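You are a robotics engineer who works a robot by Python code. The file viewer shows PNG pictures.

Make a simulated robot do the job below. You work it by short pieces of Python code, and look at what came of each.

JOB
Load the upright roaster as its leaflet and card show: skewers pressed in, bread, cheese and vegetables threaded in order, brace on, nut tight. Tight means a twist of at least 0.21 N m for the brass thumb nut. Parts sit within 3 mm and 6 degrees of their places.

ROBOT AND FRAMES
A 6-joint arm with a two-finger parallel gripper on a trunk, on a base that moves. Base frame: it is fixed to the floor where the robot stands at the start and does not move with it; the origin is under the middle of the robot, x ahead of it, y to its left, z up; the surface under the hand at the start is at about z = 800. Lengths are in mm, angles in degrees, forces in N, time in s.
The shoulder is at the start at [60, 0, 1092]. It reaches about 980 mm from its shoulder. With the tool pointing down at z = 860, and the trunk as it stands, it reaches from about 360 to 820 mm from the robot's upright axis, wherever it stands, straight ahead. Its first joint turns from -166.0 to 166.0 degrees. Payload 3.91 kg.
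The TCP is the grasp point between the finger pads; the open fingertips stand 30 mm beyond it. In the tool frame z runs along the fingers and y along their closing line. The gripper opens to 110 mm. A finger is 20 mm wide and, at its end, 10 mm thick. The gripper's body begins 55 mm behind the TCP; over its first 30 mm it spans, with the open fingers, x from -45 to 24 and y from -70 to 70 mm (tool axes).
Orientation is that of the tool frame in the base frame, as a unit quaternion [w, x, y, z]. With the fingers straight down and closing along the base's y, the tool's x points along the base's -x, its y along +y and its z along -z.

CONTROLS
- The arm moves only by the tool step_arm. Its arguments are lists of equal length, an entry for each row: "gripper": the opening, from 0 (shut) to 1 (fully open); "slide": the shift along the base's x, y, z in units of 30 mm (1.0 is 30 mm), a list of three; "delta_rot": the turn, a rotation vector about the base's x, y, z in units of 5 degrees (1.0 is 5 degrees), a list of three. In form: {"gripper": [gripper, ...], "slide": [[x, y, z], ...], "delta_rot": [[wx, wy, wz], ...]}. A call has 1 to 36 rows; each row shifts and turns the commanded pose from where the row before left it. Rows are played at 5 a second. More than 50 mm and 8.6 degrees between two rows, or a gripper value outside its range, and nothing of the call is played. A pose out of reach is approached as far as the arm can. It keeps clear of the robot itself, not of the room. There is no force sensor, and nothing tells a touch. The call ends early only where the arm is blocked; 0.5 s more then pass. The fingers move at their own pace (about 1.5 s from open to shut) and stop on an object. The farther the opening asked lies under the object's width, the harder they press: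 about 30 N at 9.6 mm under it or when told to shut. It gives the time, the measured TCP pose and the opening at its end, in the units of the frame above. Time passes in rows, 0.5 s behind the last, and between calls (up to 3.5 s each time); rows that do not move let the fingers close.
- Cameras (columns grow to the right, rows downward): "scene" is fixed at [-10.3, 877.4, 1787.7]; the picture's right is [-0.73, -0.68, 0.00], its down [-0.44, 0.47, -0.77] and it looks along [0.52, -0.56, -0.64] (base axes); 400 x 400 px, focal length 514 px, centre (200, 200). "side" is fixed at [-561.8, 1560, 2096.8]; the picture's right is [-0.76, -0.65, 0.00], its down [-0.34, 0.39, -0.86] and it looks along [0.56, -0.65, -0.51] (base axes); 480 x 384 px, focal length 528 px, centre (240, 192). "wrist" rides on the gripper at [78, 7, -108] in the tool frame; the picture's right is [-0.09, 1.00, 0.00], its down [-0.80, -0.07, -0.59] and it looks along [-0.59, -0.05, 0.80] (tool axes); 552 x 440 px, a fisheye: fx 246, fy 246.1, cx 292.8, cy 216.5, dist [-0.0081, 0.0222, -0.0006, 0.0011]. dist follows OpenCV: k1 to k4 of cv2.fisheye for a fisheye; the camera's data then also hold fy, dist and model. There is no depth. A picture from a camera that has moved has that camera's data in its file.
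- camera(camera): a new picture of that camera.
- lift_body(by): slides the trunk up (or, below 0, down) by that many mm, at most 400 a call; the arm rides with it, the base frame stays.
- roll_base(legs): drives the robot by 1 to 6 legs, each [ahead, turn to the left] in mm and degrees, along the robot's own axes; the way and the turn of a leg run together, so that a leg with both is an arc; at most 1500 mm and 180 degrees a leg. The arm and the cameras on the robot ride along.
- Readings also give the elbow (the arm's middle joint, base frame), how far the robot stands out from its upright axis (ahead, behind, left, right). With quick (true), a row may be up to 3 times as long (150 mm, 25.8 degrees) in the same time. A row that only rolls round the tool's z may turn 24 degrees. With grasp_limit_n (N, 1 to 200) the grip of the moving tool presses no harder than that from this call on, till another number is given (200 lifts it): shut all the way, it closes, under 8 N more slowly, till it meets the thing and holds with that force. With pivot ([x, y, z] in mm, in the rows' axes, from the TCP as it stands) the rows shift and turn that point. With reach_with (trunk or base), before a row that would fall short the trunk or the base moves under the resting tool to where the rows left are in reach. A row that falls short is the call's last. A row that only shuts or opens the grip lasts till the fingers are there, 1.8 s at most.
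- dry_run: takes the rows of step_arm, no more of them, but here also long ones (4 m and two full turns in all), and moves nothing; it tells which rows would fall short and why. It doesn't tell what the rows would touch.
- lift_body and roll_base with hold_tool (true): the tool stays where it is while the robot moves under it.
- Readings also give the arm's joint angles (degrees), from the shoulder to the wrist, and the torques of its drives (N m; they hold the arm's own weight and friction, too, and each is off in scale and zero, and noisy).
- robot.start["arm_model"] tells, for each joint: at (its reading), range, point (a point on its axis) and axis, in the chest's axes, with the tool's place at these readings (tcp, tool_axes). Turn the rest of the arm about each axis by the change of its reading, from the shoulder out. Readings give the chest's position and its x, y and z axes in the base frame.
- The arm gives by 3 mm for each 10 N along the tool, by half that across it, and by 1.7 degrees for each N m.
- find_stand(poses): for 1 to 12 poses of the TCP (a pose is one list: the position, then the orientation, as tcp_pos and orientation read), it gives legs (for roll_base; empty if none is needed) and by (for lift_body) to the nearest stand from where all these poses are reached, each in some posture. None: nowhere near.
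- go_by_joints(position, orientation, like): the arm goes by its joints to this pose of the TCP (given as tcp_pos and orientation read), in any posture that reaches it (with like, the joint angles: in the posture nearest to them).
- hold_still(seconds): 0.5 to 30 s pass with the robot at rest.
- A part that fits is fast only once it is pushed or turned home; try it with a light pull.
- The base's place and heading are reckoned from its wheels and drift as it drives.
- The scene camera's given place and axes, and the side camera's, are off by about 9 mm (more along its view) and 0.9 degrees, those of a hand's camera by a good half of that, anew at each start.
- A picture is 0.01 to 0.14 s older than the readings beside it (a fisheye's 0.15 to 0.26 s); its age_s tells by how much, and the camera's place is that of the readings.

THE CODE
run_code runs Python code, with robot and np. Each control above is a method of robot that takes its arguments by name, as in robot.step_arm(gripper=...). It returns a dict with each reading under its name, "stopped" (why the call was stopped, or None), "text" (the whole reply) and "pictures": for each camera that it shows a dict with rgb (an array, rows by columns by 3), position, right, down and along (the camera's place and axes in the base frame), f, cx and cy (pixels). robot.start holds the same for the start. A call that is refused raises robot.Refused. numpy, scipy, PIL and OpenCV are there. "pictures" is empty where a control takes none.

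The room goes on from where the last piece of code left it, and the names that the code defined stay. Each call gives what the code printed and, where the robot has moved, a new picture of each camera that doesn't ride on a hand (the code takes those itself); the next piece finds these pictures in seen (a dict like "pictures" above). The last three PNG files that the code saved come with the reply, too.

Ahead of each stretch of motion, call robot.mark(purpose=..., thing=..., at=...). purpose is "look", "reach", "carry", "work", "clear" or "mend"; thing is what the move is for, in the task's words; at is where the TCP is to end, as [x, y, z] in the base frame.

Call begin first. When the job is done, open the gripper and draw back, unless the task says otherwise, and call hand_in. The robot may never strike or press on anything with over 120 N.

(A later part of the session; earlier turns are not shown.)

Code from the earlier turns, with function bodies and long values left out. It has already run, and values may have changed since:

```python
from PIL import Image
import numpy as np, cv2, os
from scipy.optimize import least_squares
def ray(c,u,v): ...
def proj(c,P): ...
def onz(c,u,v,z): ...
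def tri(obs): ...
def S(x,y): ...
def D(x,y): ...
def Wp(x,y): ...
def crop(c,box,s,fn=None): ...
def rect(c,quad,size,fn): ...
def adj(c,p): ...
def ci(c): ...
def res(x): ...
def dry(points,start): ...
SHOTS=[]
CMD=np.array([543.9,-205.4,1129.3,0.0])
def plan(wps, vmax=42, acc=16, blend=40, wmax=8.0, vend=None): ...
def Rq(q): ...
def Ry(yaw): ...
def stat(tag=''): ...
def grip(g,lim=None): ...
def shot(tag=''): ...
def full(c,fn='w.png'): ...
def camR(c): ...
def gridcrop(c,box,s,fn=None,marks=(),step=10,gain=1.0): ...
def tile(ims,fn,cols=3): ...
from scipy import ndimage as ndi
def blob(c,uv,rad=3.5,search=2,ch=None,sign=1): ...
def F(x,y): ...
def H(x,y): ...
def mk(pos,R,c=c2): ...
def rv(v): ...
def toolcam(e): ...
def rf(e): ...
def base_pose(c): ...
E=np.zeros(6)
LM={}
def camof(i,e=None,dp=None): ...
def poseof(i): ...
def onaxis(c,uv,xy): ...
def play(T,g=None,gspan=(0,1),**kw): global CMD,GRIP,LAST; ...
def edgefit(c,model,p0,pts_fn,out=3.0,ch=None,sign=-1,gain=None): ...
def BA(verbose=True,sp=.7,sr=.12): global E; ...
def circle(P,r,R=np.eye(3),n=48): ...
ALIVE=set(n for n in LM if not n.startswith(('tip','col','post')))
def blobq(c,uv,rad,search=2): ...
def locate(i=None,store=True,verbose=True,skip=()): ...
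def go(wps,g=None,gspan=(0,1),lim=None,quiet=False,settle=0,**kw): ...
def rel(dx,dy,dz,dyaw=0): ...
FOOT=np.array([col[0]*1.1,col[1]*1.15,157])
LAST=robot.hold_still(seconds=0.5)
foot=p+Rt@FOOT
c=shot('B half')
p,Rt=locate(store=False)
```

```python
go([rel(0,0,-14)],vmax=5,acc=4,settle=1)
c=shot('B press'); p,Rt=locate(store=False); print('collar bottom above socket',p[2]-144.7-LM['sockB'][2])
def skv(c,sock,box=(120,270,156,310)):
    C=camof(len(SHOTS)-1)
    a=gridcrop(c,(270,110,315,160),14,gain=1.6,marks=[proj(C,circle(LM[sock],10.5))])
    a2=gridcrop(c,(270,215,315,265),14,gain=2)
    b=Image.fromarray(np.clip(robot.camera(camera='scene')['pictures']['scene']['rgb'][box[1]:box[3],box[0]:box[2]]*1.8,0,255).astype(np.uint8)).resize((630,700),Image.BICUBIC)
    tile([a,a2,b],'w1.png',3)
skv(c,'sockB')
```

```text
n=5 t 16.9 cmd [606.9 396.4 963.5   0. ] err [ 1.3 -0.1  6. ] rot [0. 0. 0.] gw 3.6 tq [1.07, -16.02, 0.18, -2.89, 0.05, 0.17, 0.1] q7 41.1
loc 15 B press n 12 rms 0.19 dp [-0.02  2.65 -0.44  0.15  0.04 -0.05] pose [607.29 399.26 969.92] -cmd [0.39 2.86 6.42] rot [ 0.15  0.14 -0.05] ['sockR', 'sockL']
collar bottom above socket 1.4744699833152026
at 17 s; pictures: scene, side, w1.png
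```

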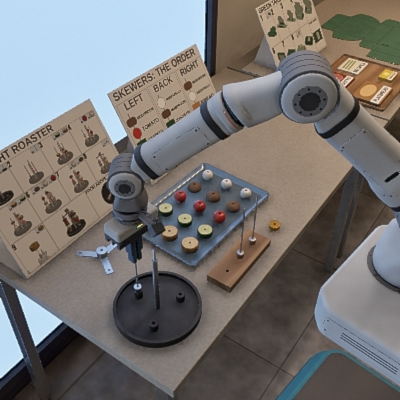

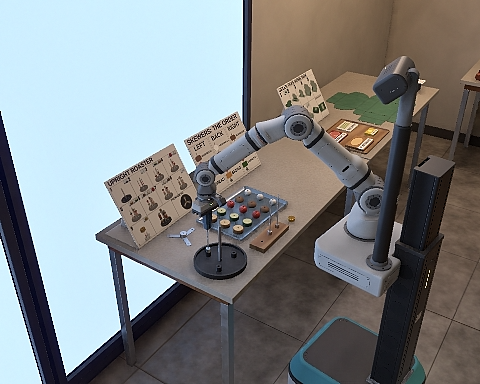

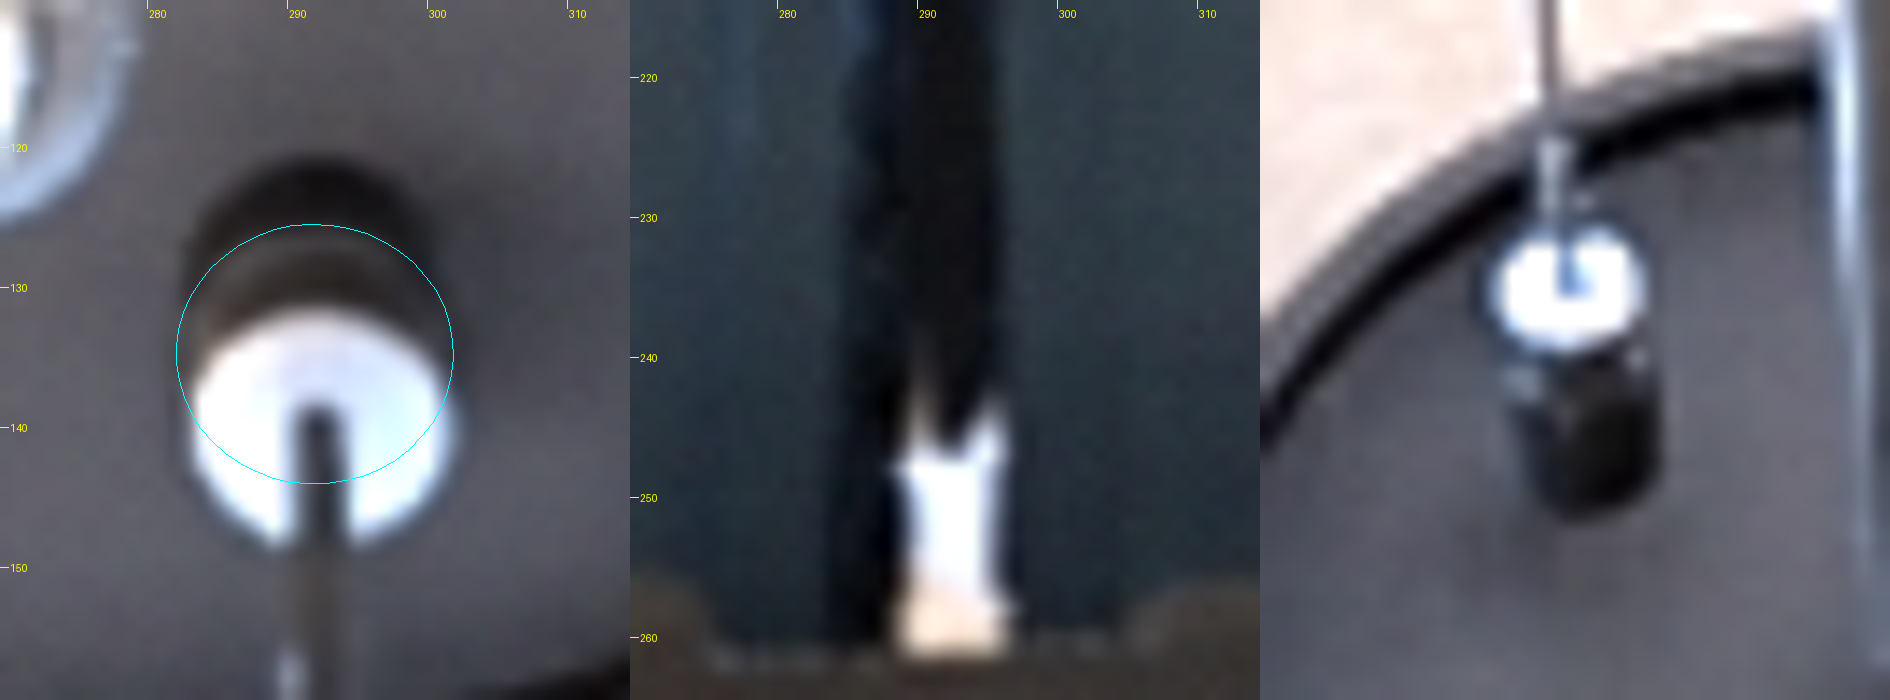

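```python
go([rel(0,0,-7)],vmax=4,acc=4,settle=1)
c=shot('B press2'); p,Rt=locate(store=False); print('collar bottom above socket',p[2]-144.7-LM['sockB'][2])
skv(c,'sockB')
```

```text
n=4 t 17.8 cmd [606.9 396.4 956.5   0. ] err [ 0.2  1.5 12.8] rot [ 0.    -0.344  0.   ] gw 3.8 tq [-0.93, -8.7, -0.37, -0.09, 0.35, -0.08, 0.16] q7 41.5
loc 16 B press2 n 12 rms 0.20 dp [ 0.21  2.81 -0.27  0.07 -0.01 -0.06] pose [606.98 399.35 968.67] -cmd [ 0.08  2.95 12.17] rot [ 0.07 -0.26 -0.1 ] ['sockR', 'sockL']
collar bottom above socket 0.23143577297287266
at 18 s; pictures: scene, side, w1.png
```

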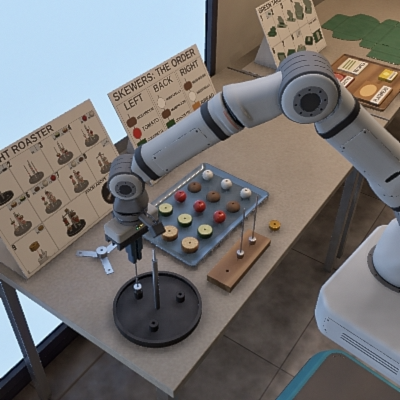

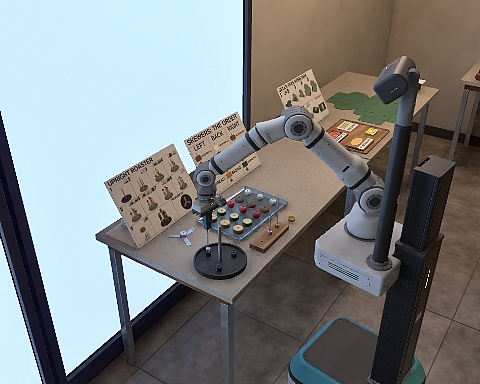

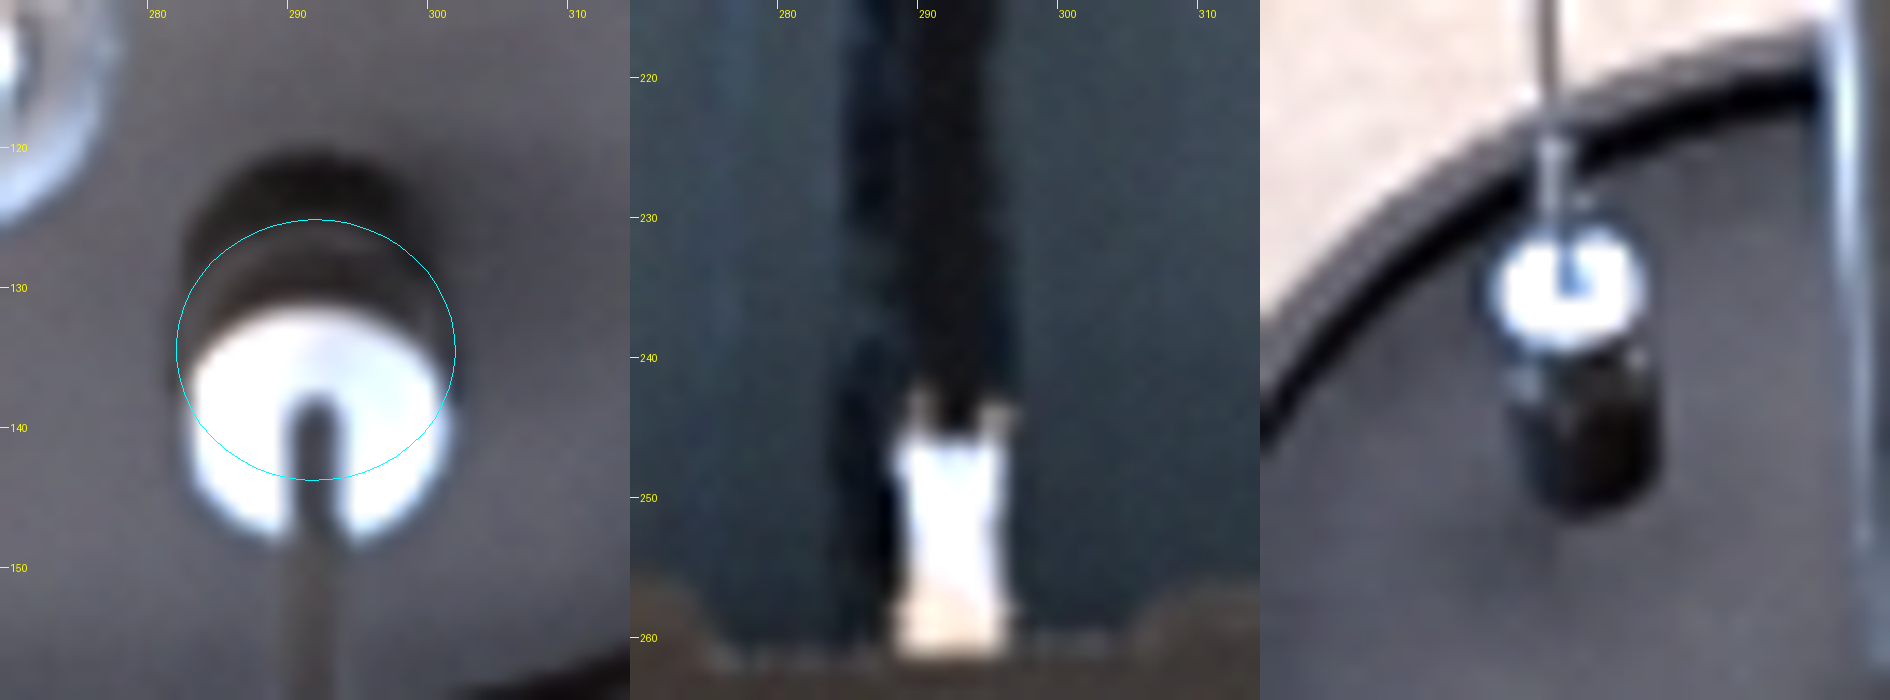

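```python
go([rel(0,0,17.5)],vmax=8,acc=5,settle=1)
c=shot('B pull'); p,Rt=locate(store=False); print('collar bottom above socket',p[2]-144.7-LM['sockB'][2])
skv(c,'sockB')
```

```text
n=5 t 19.1 cmd [606.9 396.4 974.    0. ] err [ 0.1  1.3 -0.1] rot [-0.115  0.     0.   ] gw 3.4 tq [0.25, -22.74, -0.06, -7.34, 0.33, 0.36, 0.07] q7 41.5
loc 17 B pull n 12 rms 0.14 dp [-0.39  0.78 -1.92  0.18  0.05 -0.09] pose [606.71 399.15 973.32] -cmd [-0.19  2.75 -0.68] rot [-0.03 -0.11 -0.03] ['sockL']
collar bottom above socket 4.879770288299596
at 19 s; pictures: scene, side, w1.png
```

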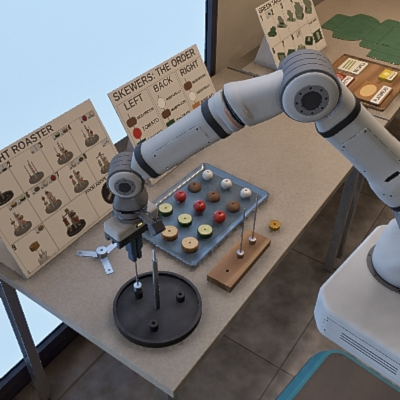

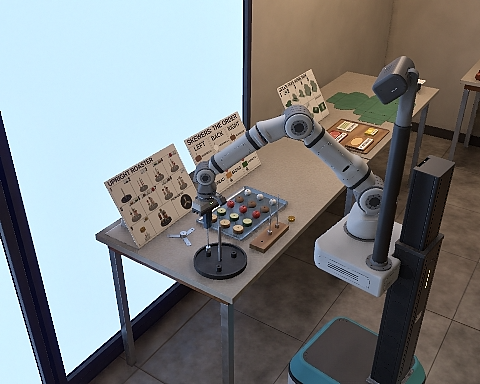

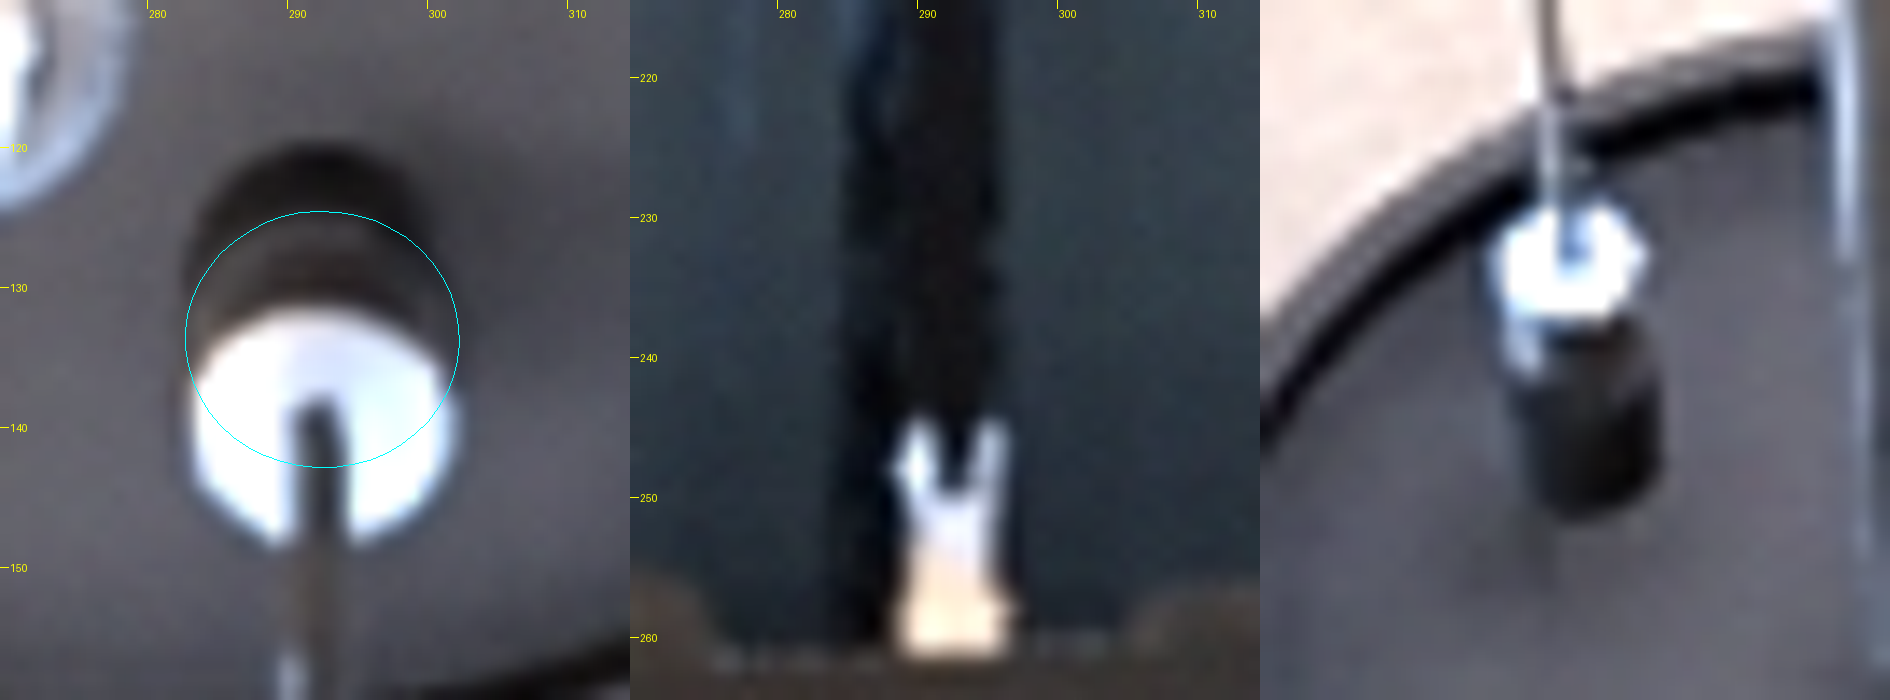

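```python
ims=[]
for i,n in ((7,'col2'),(7,'col1'),(3,'col1'),(1,'col3'),(17,'col2'),(0,'col1')):
    C=camof(i); uv=proj(C,LM[n]); 
    ims.append(gridcrop(SHOTS[i],(uv[0]-18,uv[1]-18,uv[0]+18,uv[1]+18),14,gain=1.3,marks=[proj(C,circle(LM[n],9)),proj(C,circle(LM[n]-[0,0,12],9))]))
tile(ims,'w1.png',3)
# stand hole
hb=blob(SHOTS[7],F(405,199),rad=4); print('stand hole',onaxis(camof(7),hb,LM['col3'][:2]))
for i in (8,12,15,17):
    C=camof(i); hb=blobq(SHOTS[i],proj(C,[496.5,201.6,820]),3.5,3); print(i,None if hb is None else onaxis(C,hb,LM['col3'][:2]))
print([ (n,LM[n]) for n in ('col1','col2','col3')])
```

```text
stand hole [496.471 201.617 818.43 ]
8 None
12 None
15 None
17 None
[('col1', array([511.368,  81.943, 832.813])), ('col2', array([503.886, 141.69 , 832.953])), ('col3', array([496.483, 201.615, 833.158]))]
at 19 s; pictures: w1.png
```

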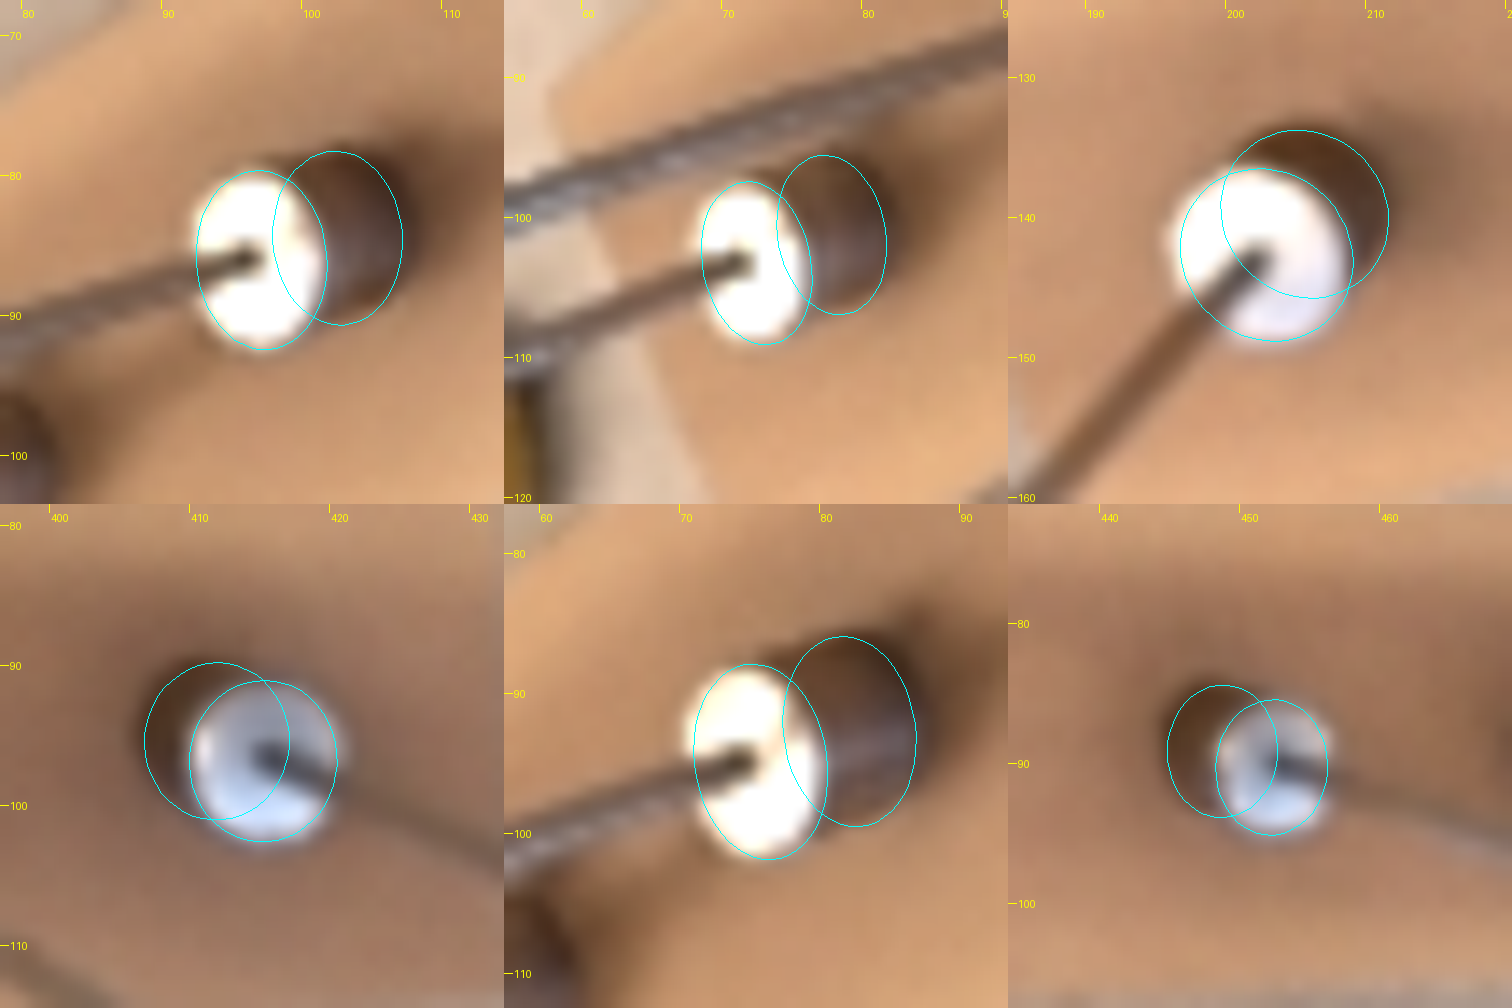

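```python
def sceneim(box=(120,270,156,310),s=17,gain=1.8):
    a=robot.camera(camera='scene')['pictures']['scene']['rgb'][box[1]:box[3],box[0]:box[2]]
    return Image.fromarray(np.clip(a*gain,0,255).astype(np.uint8)).resize((a.shape[1]*s,a.shape[0]*s),Image.BICUBIC)
go([rel(0,0,-24)],vmax=7,acc=5,settle=1)
c=shot('B press3'); p,Rt=locate(store=False); print('collar bottom above socket',p[2]-142.7-LM['sockB'][2])
skv(c,'sockB')
```

```text
n=6 t 20.4 cmd [606.9 396.4 950.    0. ] err [-0.1  0.2 10.2] rot [ 0.    -0.344 -0.115] gw 3.9 tq [-0.16, -9.87, 0.03, 0.2, 0.36, 0.39, 0.09] q7 41.6
loc 18 B press3 n 11 rms 0.15 dp [-0.98  2.4   1.91 -0.05  0.   -0.  ] pose [606.7  399.01 963.3 ] -cmd [-0.2   2.61 13.3 ] rot [ 0.06 -0.37 -0.07] ['sockL']
collar bottom above socket -3.1393927842905214
at 20 s; pictures: scene, side, w1.png
```

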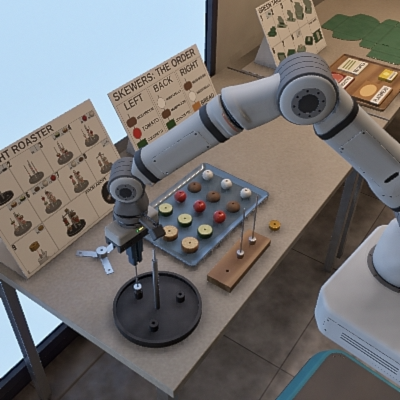

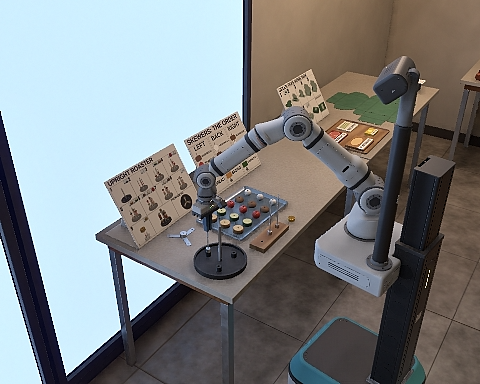

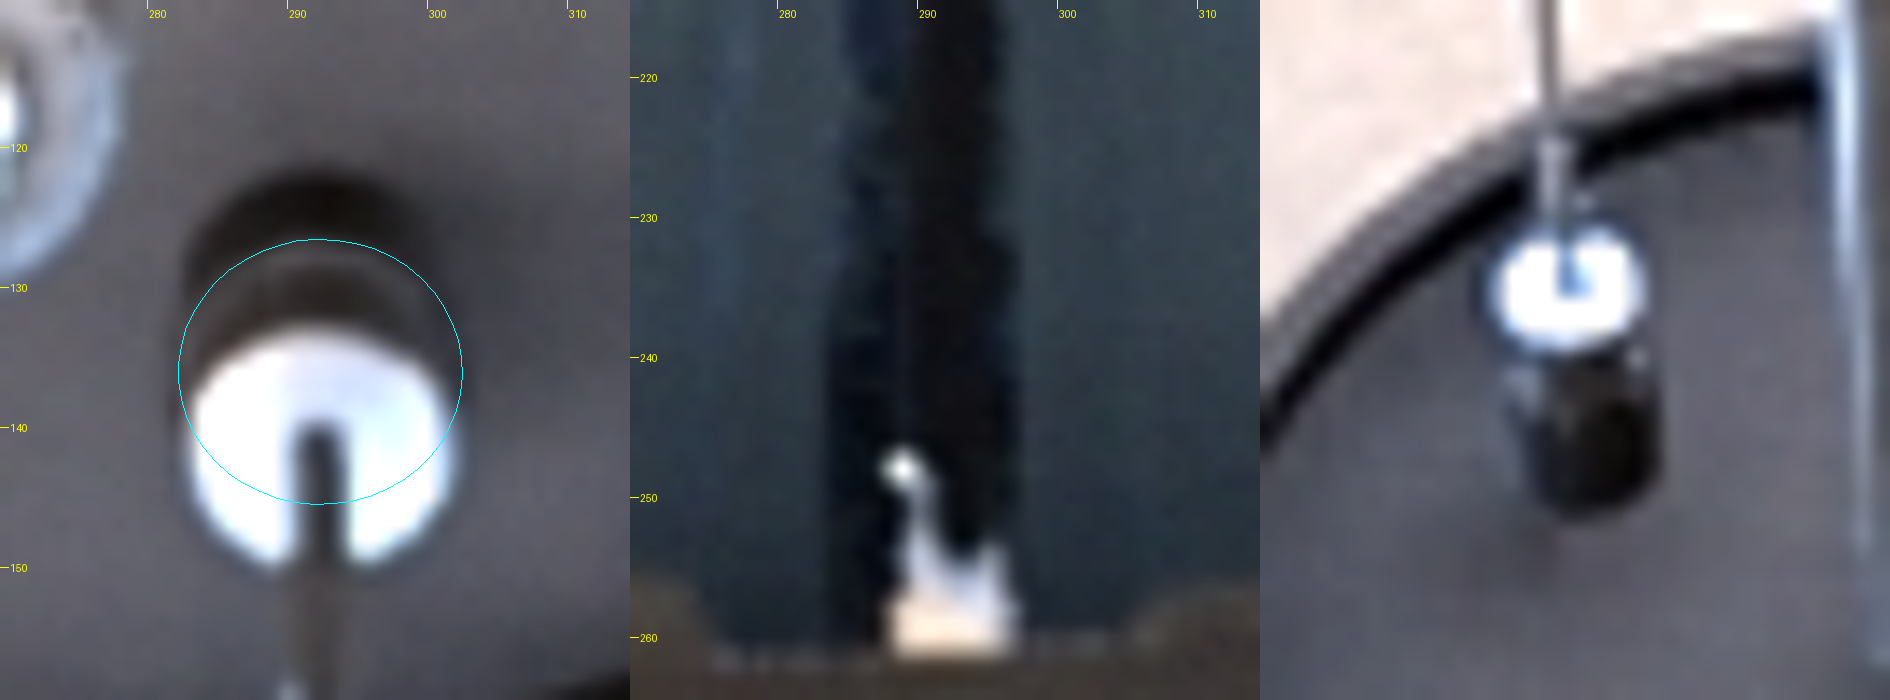

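```python
def scn(): return robot.camera(camera='scene')['pictures']['scene']['rgb'].astype(float)
def colcen(a,box=(130,278,145,293)):
    g=a[box[1]:box[3],box[0]:box[2]].mean(2); w=np.clip(g-95,0,None); yy,xx=np.mgrid[box[1]:box[3],box[0]:box[2]]
    return np.array([(w*xx).sum(),(w*yy).sum()])/w.sum()
print(colcen(scn()))
go([rel(0,0,15.5)],vmax=8,acc=5,settle=1)
c=shot('B pull2'); p,Rt=locate(store=False); print(colcen(scn()))
skv(c,'sockB')
for i in (4,7,11,13): print(i,SHOTS[i]['rgb'][122:136,291:294].mean((1,2)).round())
```

```text
[136.966 286.064]
n=5 t 21.5 cmd [606.9 396.4 965.5   0. ] err [0.4 0.  0.8] rot [0.115 0.    0.   ] gw 3.8 tq [1.12, -22.82, 0.21, -7.07, -0.04, 0.32, 0.1] q7 41.0
loc 19 B pull2 n 12 rms 0.28 dp [-0.63  1.91 -4.17  0.04 -0.11  0.05] pose [606.76 397.81 962.56] -cmd [-0.14  1.41 -2.94] rot [ 0.26 -0.    0.04] ['sockL']
[137.032 284.886]
4 [ 96.  92.  90.  88.  84.  76.  49.  47.  49.  65. 119. 160. 166. 161.]
7 [ 20.  20.  25.  42.  60.  59.  35.  28.  27.  45. 100. 144. 154. 150.]
11 [ 22.  40.  52.  52.  51.  48.  33.  30.  27.  46. 104. 148. 155. 153.]
13 [ 33.  46.  49.  49.  48.  43.  29.  25.  24.  41.  96. 135. 142. 141.]
at 22 s; pictures: scene, side, w1.png
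```

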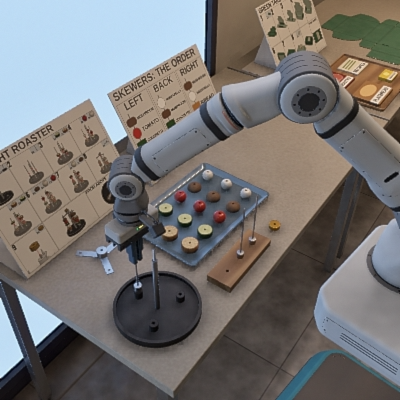

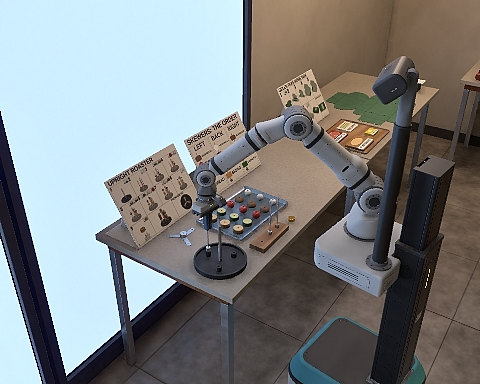

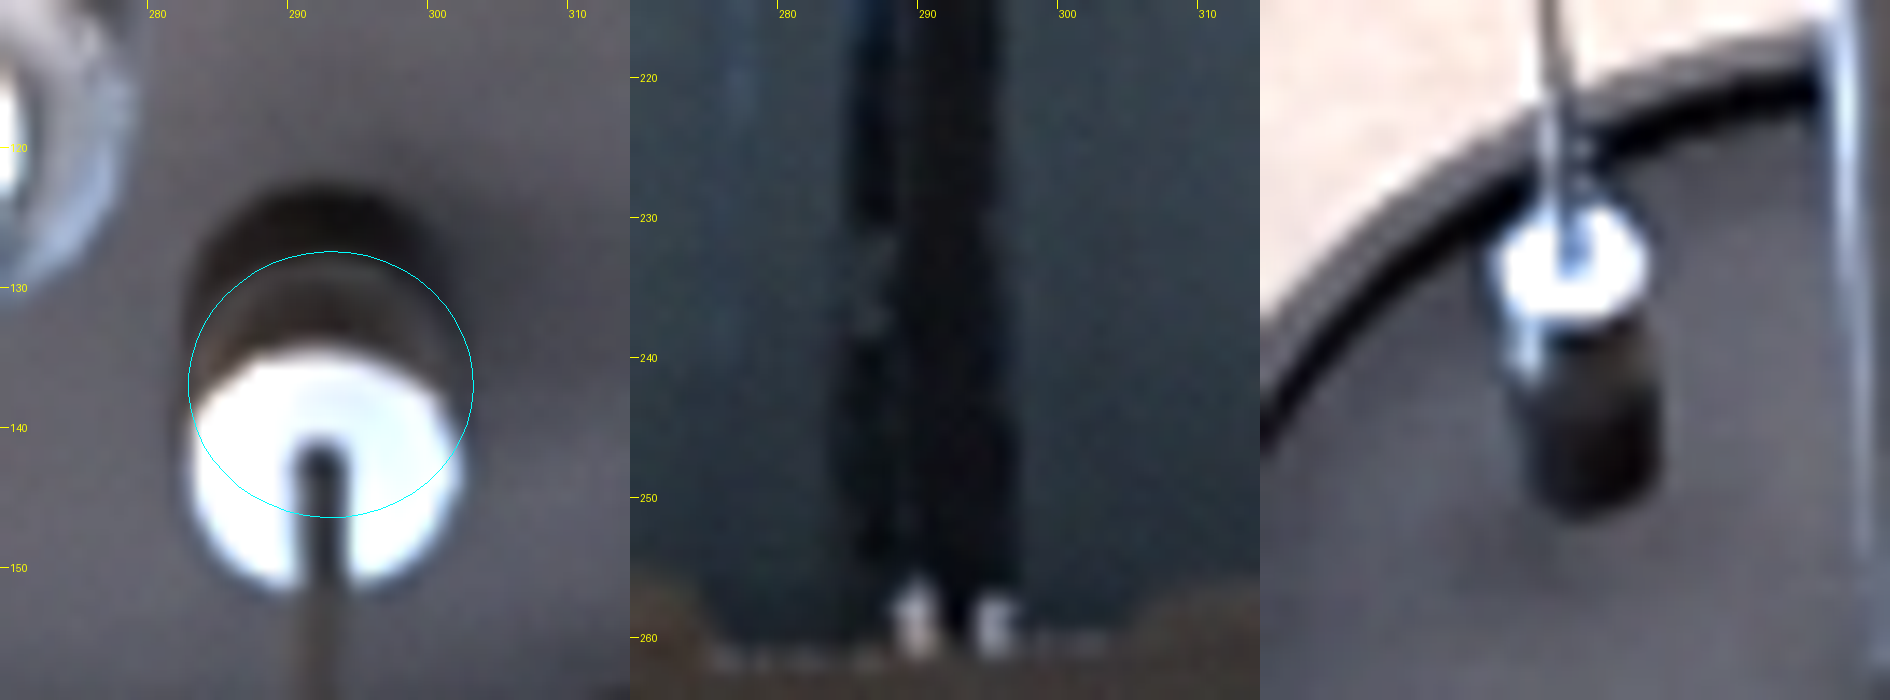

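```python
def probe(dz):
    go([rel(0,0,dz)],vmax=8,acc=8,quiet=True)
    t=LAST['joint torques']; print('cmd %.1f z %.1f'%(CMD[2],LAST['tcp_pos'][2]),'F2 %.1f F4 %.1f'%((t[1]+23.1)/.6,(t[3]+7.3)/.33),'collar',colcen(scn()))
for k in range(5): probe(-2)
```

```text
cmd 963.5 z 962.2 F2 0.9 F4 0.9 collar [137.258 285.547]
cmd 961.5 z 962.2 F2 -0.3 F4 1.2 collar [137.262 286.061]
cmd 959.5 z 961.9 F2 2.9 F4 6.9 collar [136.97  286.013]
cmd 957.5 z 961.9 F2 8.5 F4 8.7 collar [136.999 286.058]
cmd 955.5 z 961.9 F2 13.5 F4 11.0 collar [136.927 286.04 ]
at 24 s; pictures: scene, side
```

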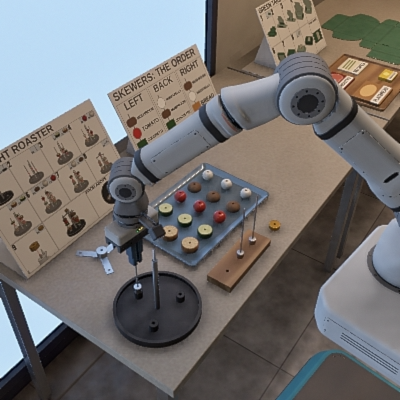

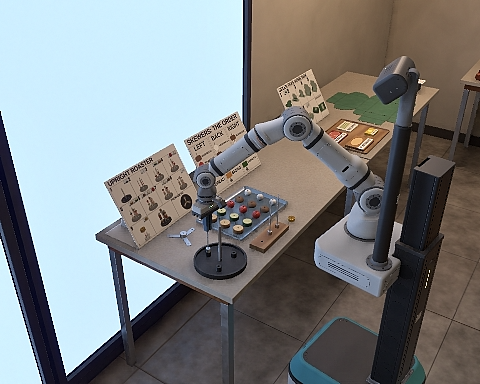

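```python
probe(6); probe(1.2); probe(1.2)
```

```text
cmd 961.5 z 961.9 F2 0.3 F4 3.6 collar [136.981 286.031]
cmd 962.7 z 961.9 F2 -4.7 F4 0.8 collar [136.983 286.024]
cmd 963.9 z 961.9 F2 -7.0 F4 -2.1 collar [136.967 286.018]
at 25 s; pictures: scene, side
```

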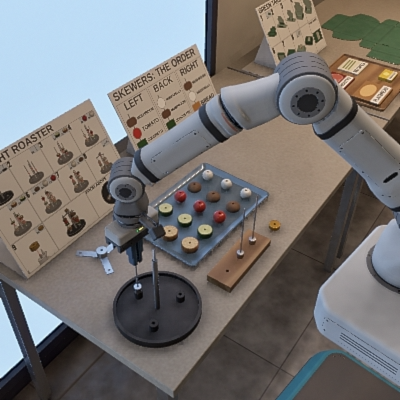

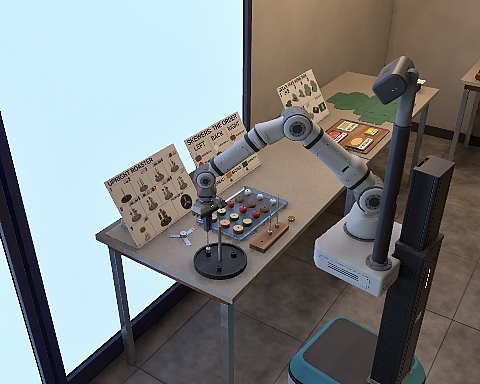

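```python
robot.mark(purpose='clear',thing='skewer',at=[607,397,1035])
T=np.vstack([rel(0,0,-2),rel(0,0,-2)]); play(T,[26,26])
robot.mark(purpose='reach',thing='skewer',at=[504,142,964])
go([[606.9,396.4,1045,0],[504.5,142,1045,0],[504.5,142,964,0]],blend=[30,35],vmax=42,acc=14,settle=1)
c=shot('at sk2'); p,Rt=locate(); C=camof(len(SHOTS)-1)
print(LM['col2']-p)
gridcrop(c,(255,115,335,265),8,'w1.png',gain=1.3,marks=[proj(C,LM['col2']),proj(C,LM['tip2'])])
u=proj(C,LM['sockB']); gridcrop(c,(u[0]-60,u[1]-60,u[0]+100,u[1]+100),8,'w2.png',gain=1.6,marks=[proj(C,circle(LM['sockB'],10.5)),proj(C,circle(LM['sockB']+[0,0,14],9))])
```

```text
n=14 t 29.8 cmd [504.5 142.  964.    0. ] err [-3.  -0.6  0.2] rot [-0.115 -0.115  0.   ] gw 25.7 tq [-0.03, -13.67, -0.17, -5.5, -0.08, 0.09, 0.13] q7 22.2
loc 20 at sk2 n 5 rms 0.09 dp [-0.75  0.11 -1.68  0.01  0.12  0.07] pose [500.99 141.64 963.3 ] -cmd [-3.51 -0.36 -0.7 ] rot [-0.05 -0.01  0.02] ['sockR', 'sockL']
[   2.895    0.053 -130.348]
at 30 s; pictures: scene, side, w1.png, w2.png
```

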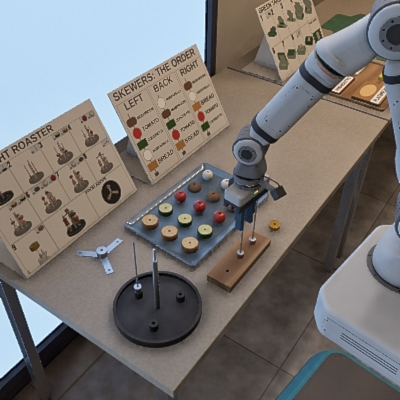

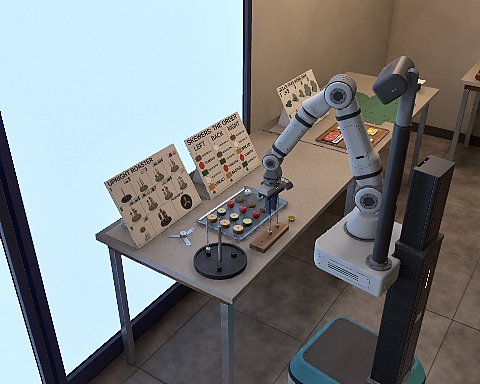

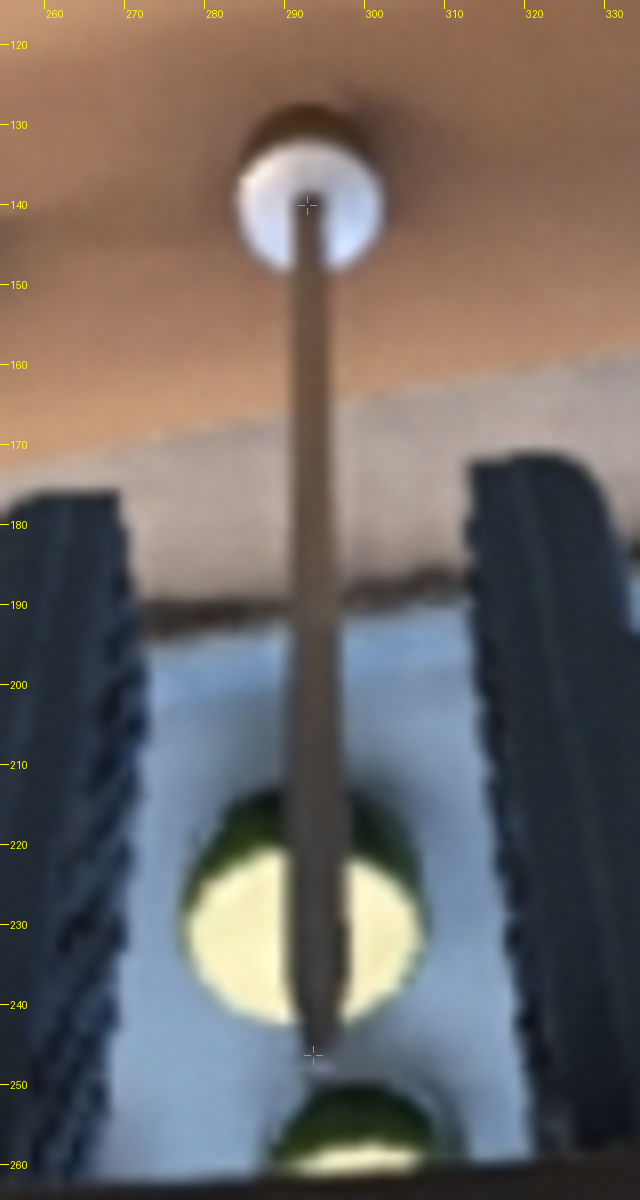

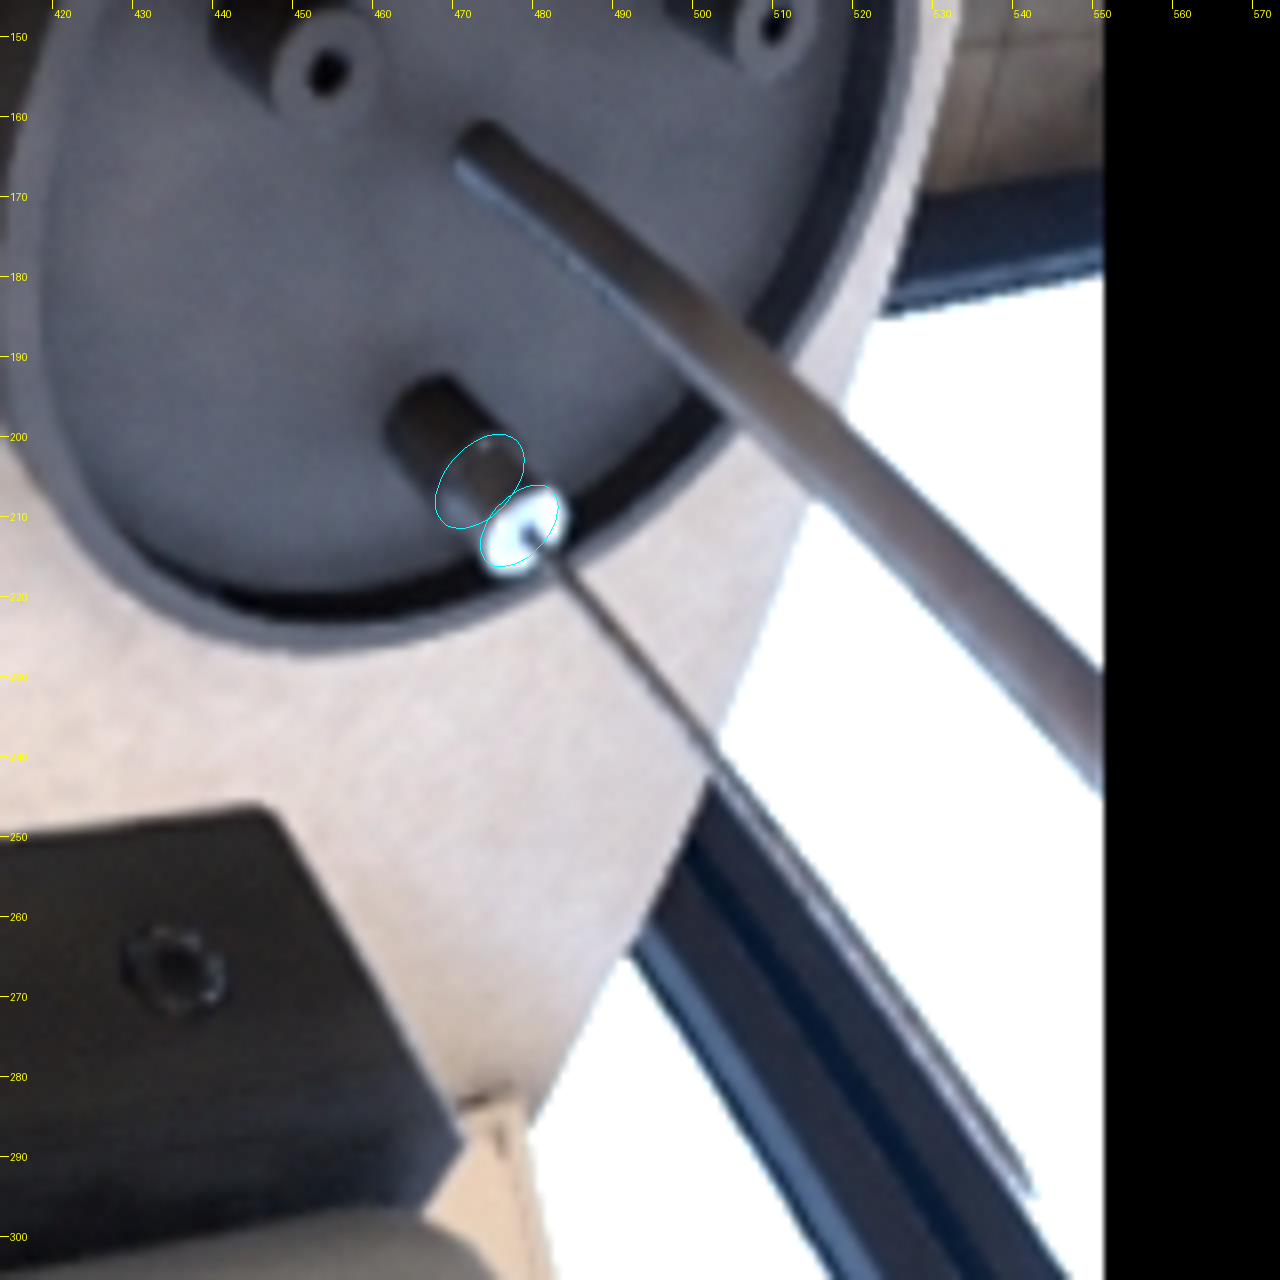

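```python
ALIVE.discard('sockB')
grip(0)
robot.mark(purpose='carry',thing='skewer',at=[514,437,995])
go([[504.5,142,1012,0],[512,425,1012,0],[514.4,436.5,997,0]],blend=[22,12],vmax=40,acc=12,settle=2)
c=shot('sk2 over L'); p,Rt=locate(); C=camof(len(SHOTS)-1)
def collar(c,guess=(292.5,140),R=9.2):
    # fit a circle/ellipse to the bright collar top
    g=c['rgb'].astype(float).mean(2); P=[]
    for a in np.radians(np.r_[-230:50:8]):
        rr=np.arange(R-3.5,R+3.5,.1); pr=ndi.map_coordinates(g,[guess[1]+rr*np.sin(a)*.95,guess[0]+rr*np.cos(a)],order=3)
        k=np.argmin(np.gradient(pr)); P.append([guess[0]+rr[k]*np.cos(a),guess[1]+rr[k]*np.sin(a)*.95])
    P=np.array(P); TC=toolcam(E); X=np.array([onz(TC,*q_,130.3) for q_ in P])[:,:2]
    s=least_squares(lambda v:np.linalg.norm(X-v[:2],axis=1)-v[2],[*X.mean(0),9],loss='soft_l1',f_scale=.2); return s.x
print(collar(SHOTS[13]),collar(c))
cc=collar(c); FOOT=np.array([cc[0]*1.1,cc[1]*1.15,162]); print('d',LM['sockL']-(p+Rt@FOOT))
gridcrop(c,(260,105,325,160),14,'w1.png',gain=1.6,marks=[proj(C,circle(LM['sockL'],10.5))]); full(c,'w2.png')
```

```text
grip t 30.8 cmd [504.5 142.  964.    0. ] err [-2.9 -0.5  0.1] rot [-0.115 -0.115  0.   ] gw 3.5 tq [0.51, -13.73, -0.08, -5.08, -0.05, 0.08, 0.17] q7 22.3
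n=14 t 33.7 cmd [514.4 436.5 997.    0. ] err [0.6 0.4 0. ] rot [-0.115 -0.115  0.   ] gw 3.5 tq [0.75, -22.18, 0.08, -7.21, 0.07, -0.02, 0.07] q7 50.6
loc 21 sk2 over L n 9 rms 0.23 dp [-0.58  3.9  -0.42  0.07 -0.05  0.02] pose [514.79 438.34 996.09] -cmd [ 0.39  1.84 -0.91] rot [-0.13 -0.04 -0.05] ['sockR']
[-2.644 -0.498  8.949] [-1.871 -0.518  8.904]
d [ -0.538   0.784 -10.404]
at 34 s; pictures: scene, side, w1.png, w2.png
```

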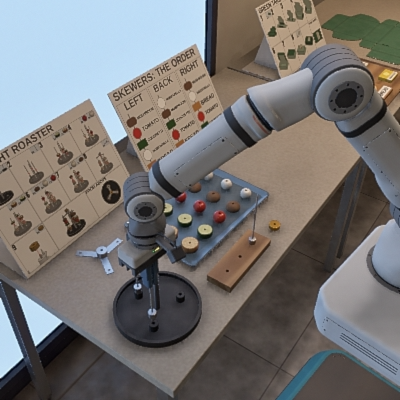

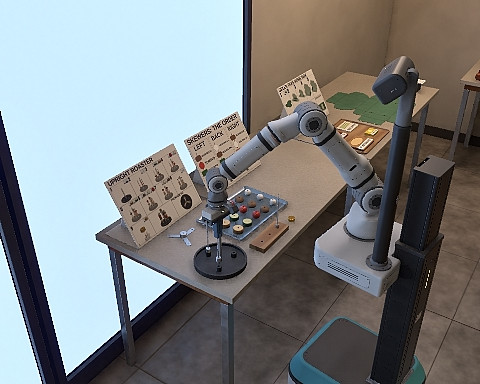

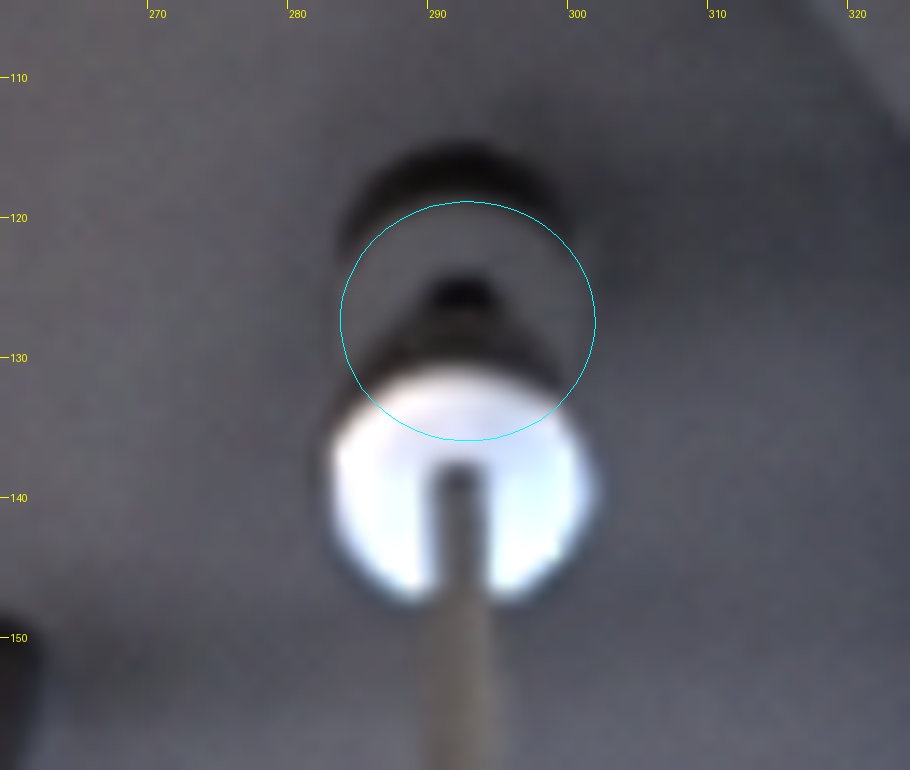

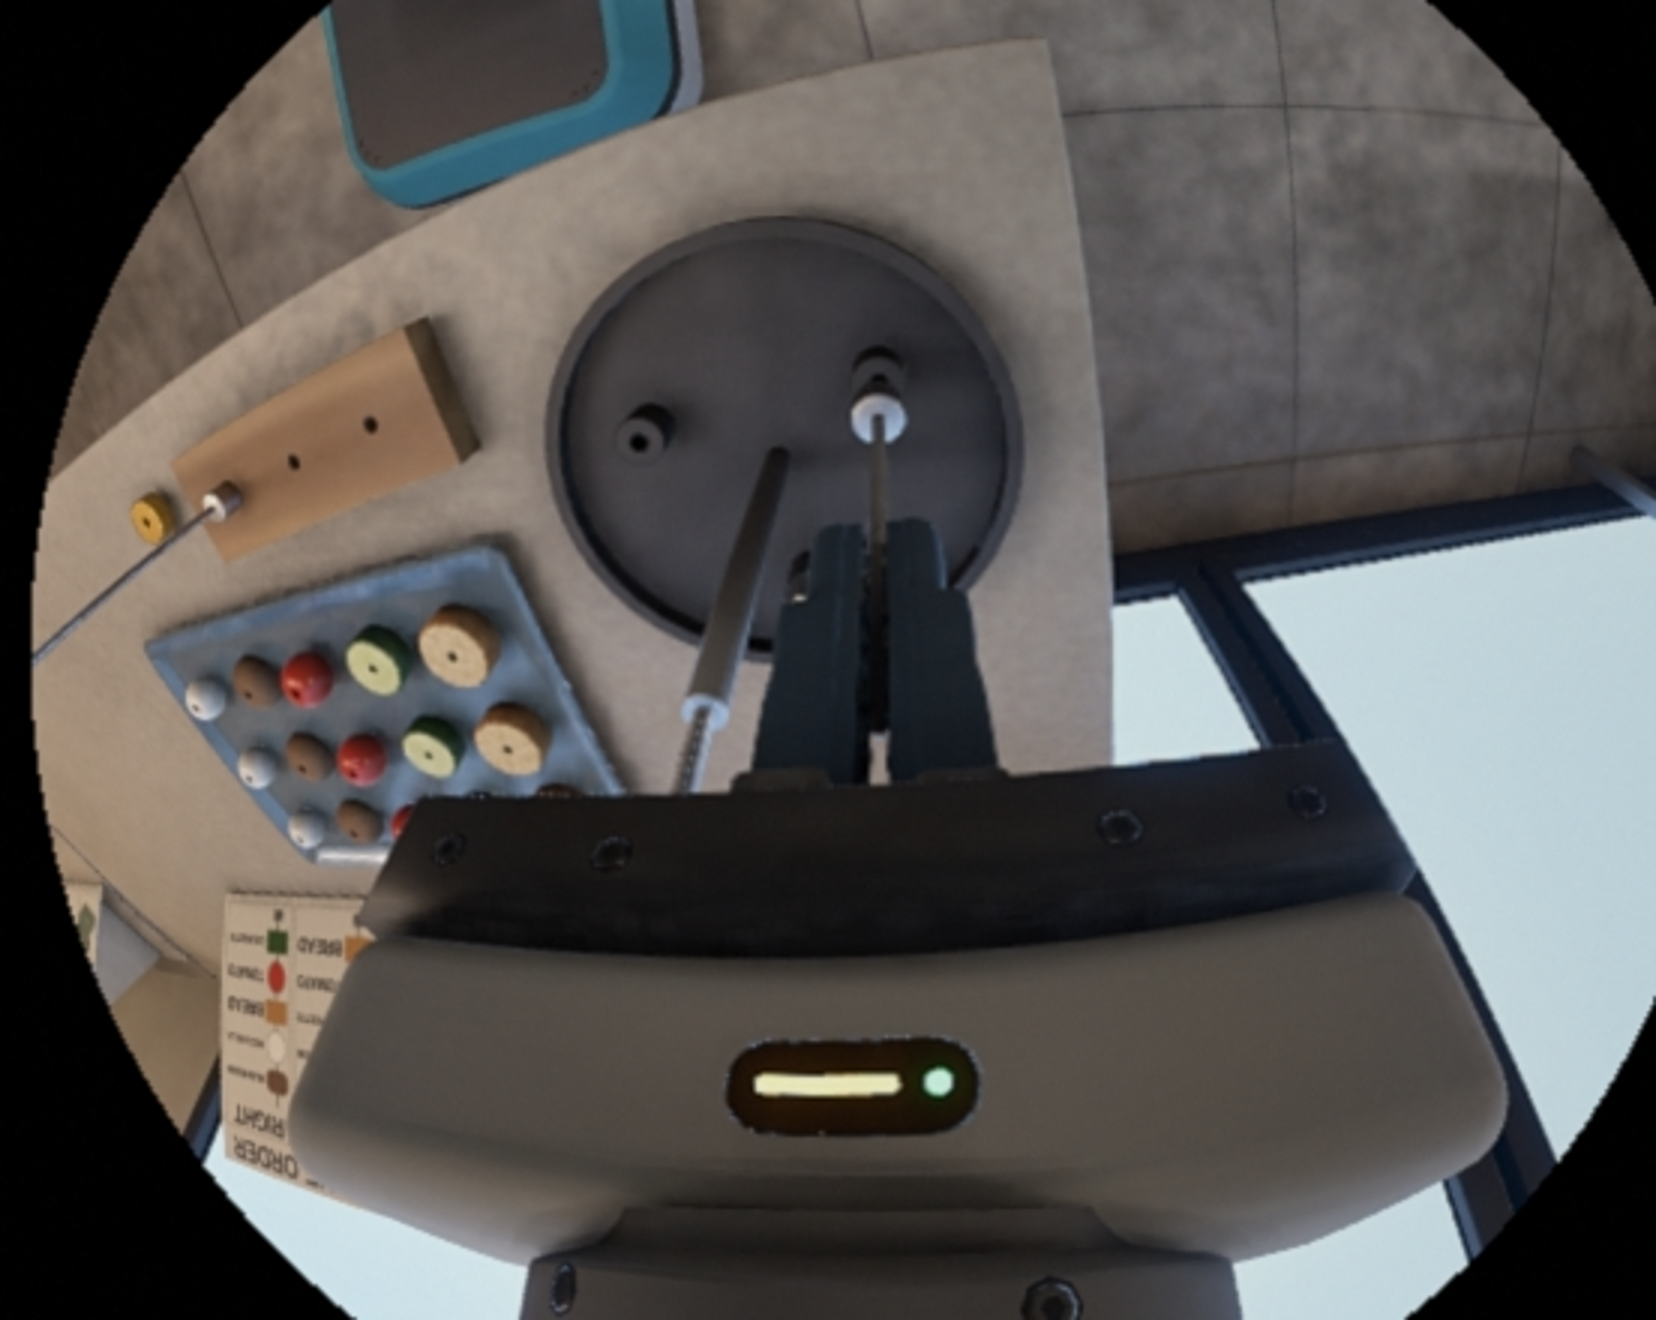

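```python
robot.mark(purpose='work',thing='skewer',at=[514,437,969])
def zerr(): return LAST['tcp_pos'][2]-CMD[2]
go([rel(-.7,.4,-4),rel(-.7,.4,-19)],vmax=7,acc=4,blend=3)
if zerr()<2.5:
    go([rel(0,0,-17.5)],vmax=7,acc=4,settle=1)
    print('F',(LAST['joint torques'][1]+22.2)/.57)
    c=shot('L press'); p,Rt=locate(store=False); skv(c,'sockL',box=(135,300,171,340))
```

```text
n=4 t 34.9 cmd [513.7 436.9 978.    0. ] err [ 1.9  0.6 -1. ] rot [-0.115 -0.115  0.   ] gw 3.5 tq [0.32, -21.5, -0.29, -7.33, 0.22, -0.22, 0.06] q7 50.8
n=5 t 35.9 cmd [513.7 436.9 960.5   0. ] err [ 0.7 -1.   9.6] rot [ 0.    -0.229 -0.115] gw 3.5 tq [-3.16, -11.39, -0.22, -1.51, 0.79, -0.61, 0.12] q7 50.9
F 18.964912280701753
loc 22 L press n 7 rms 0.18 dp [ 0.1   2.51 -1.57  0.23  0.05 -0.06] pose [514.51 438.95 970.36] -cmd [0.81 2.05 9.86] rot [ 0.02 -0.17 -0.12] ['sockR']
at 36 s; pictures: scene, side, w1.png
```

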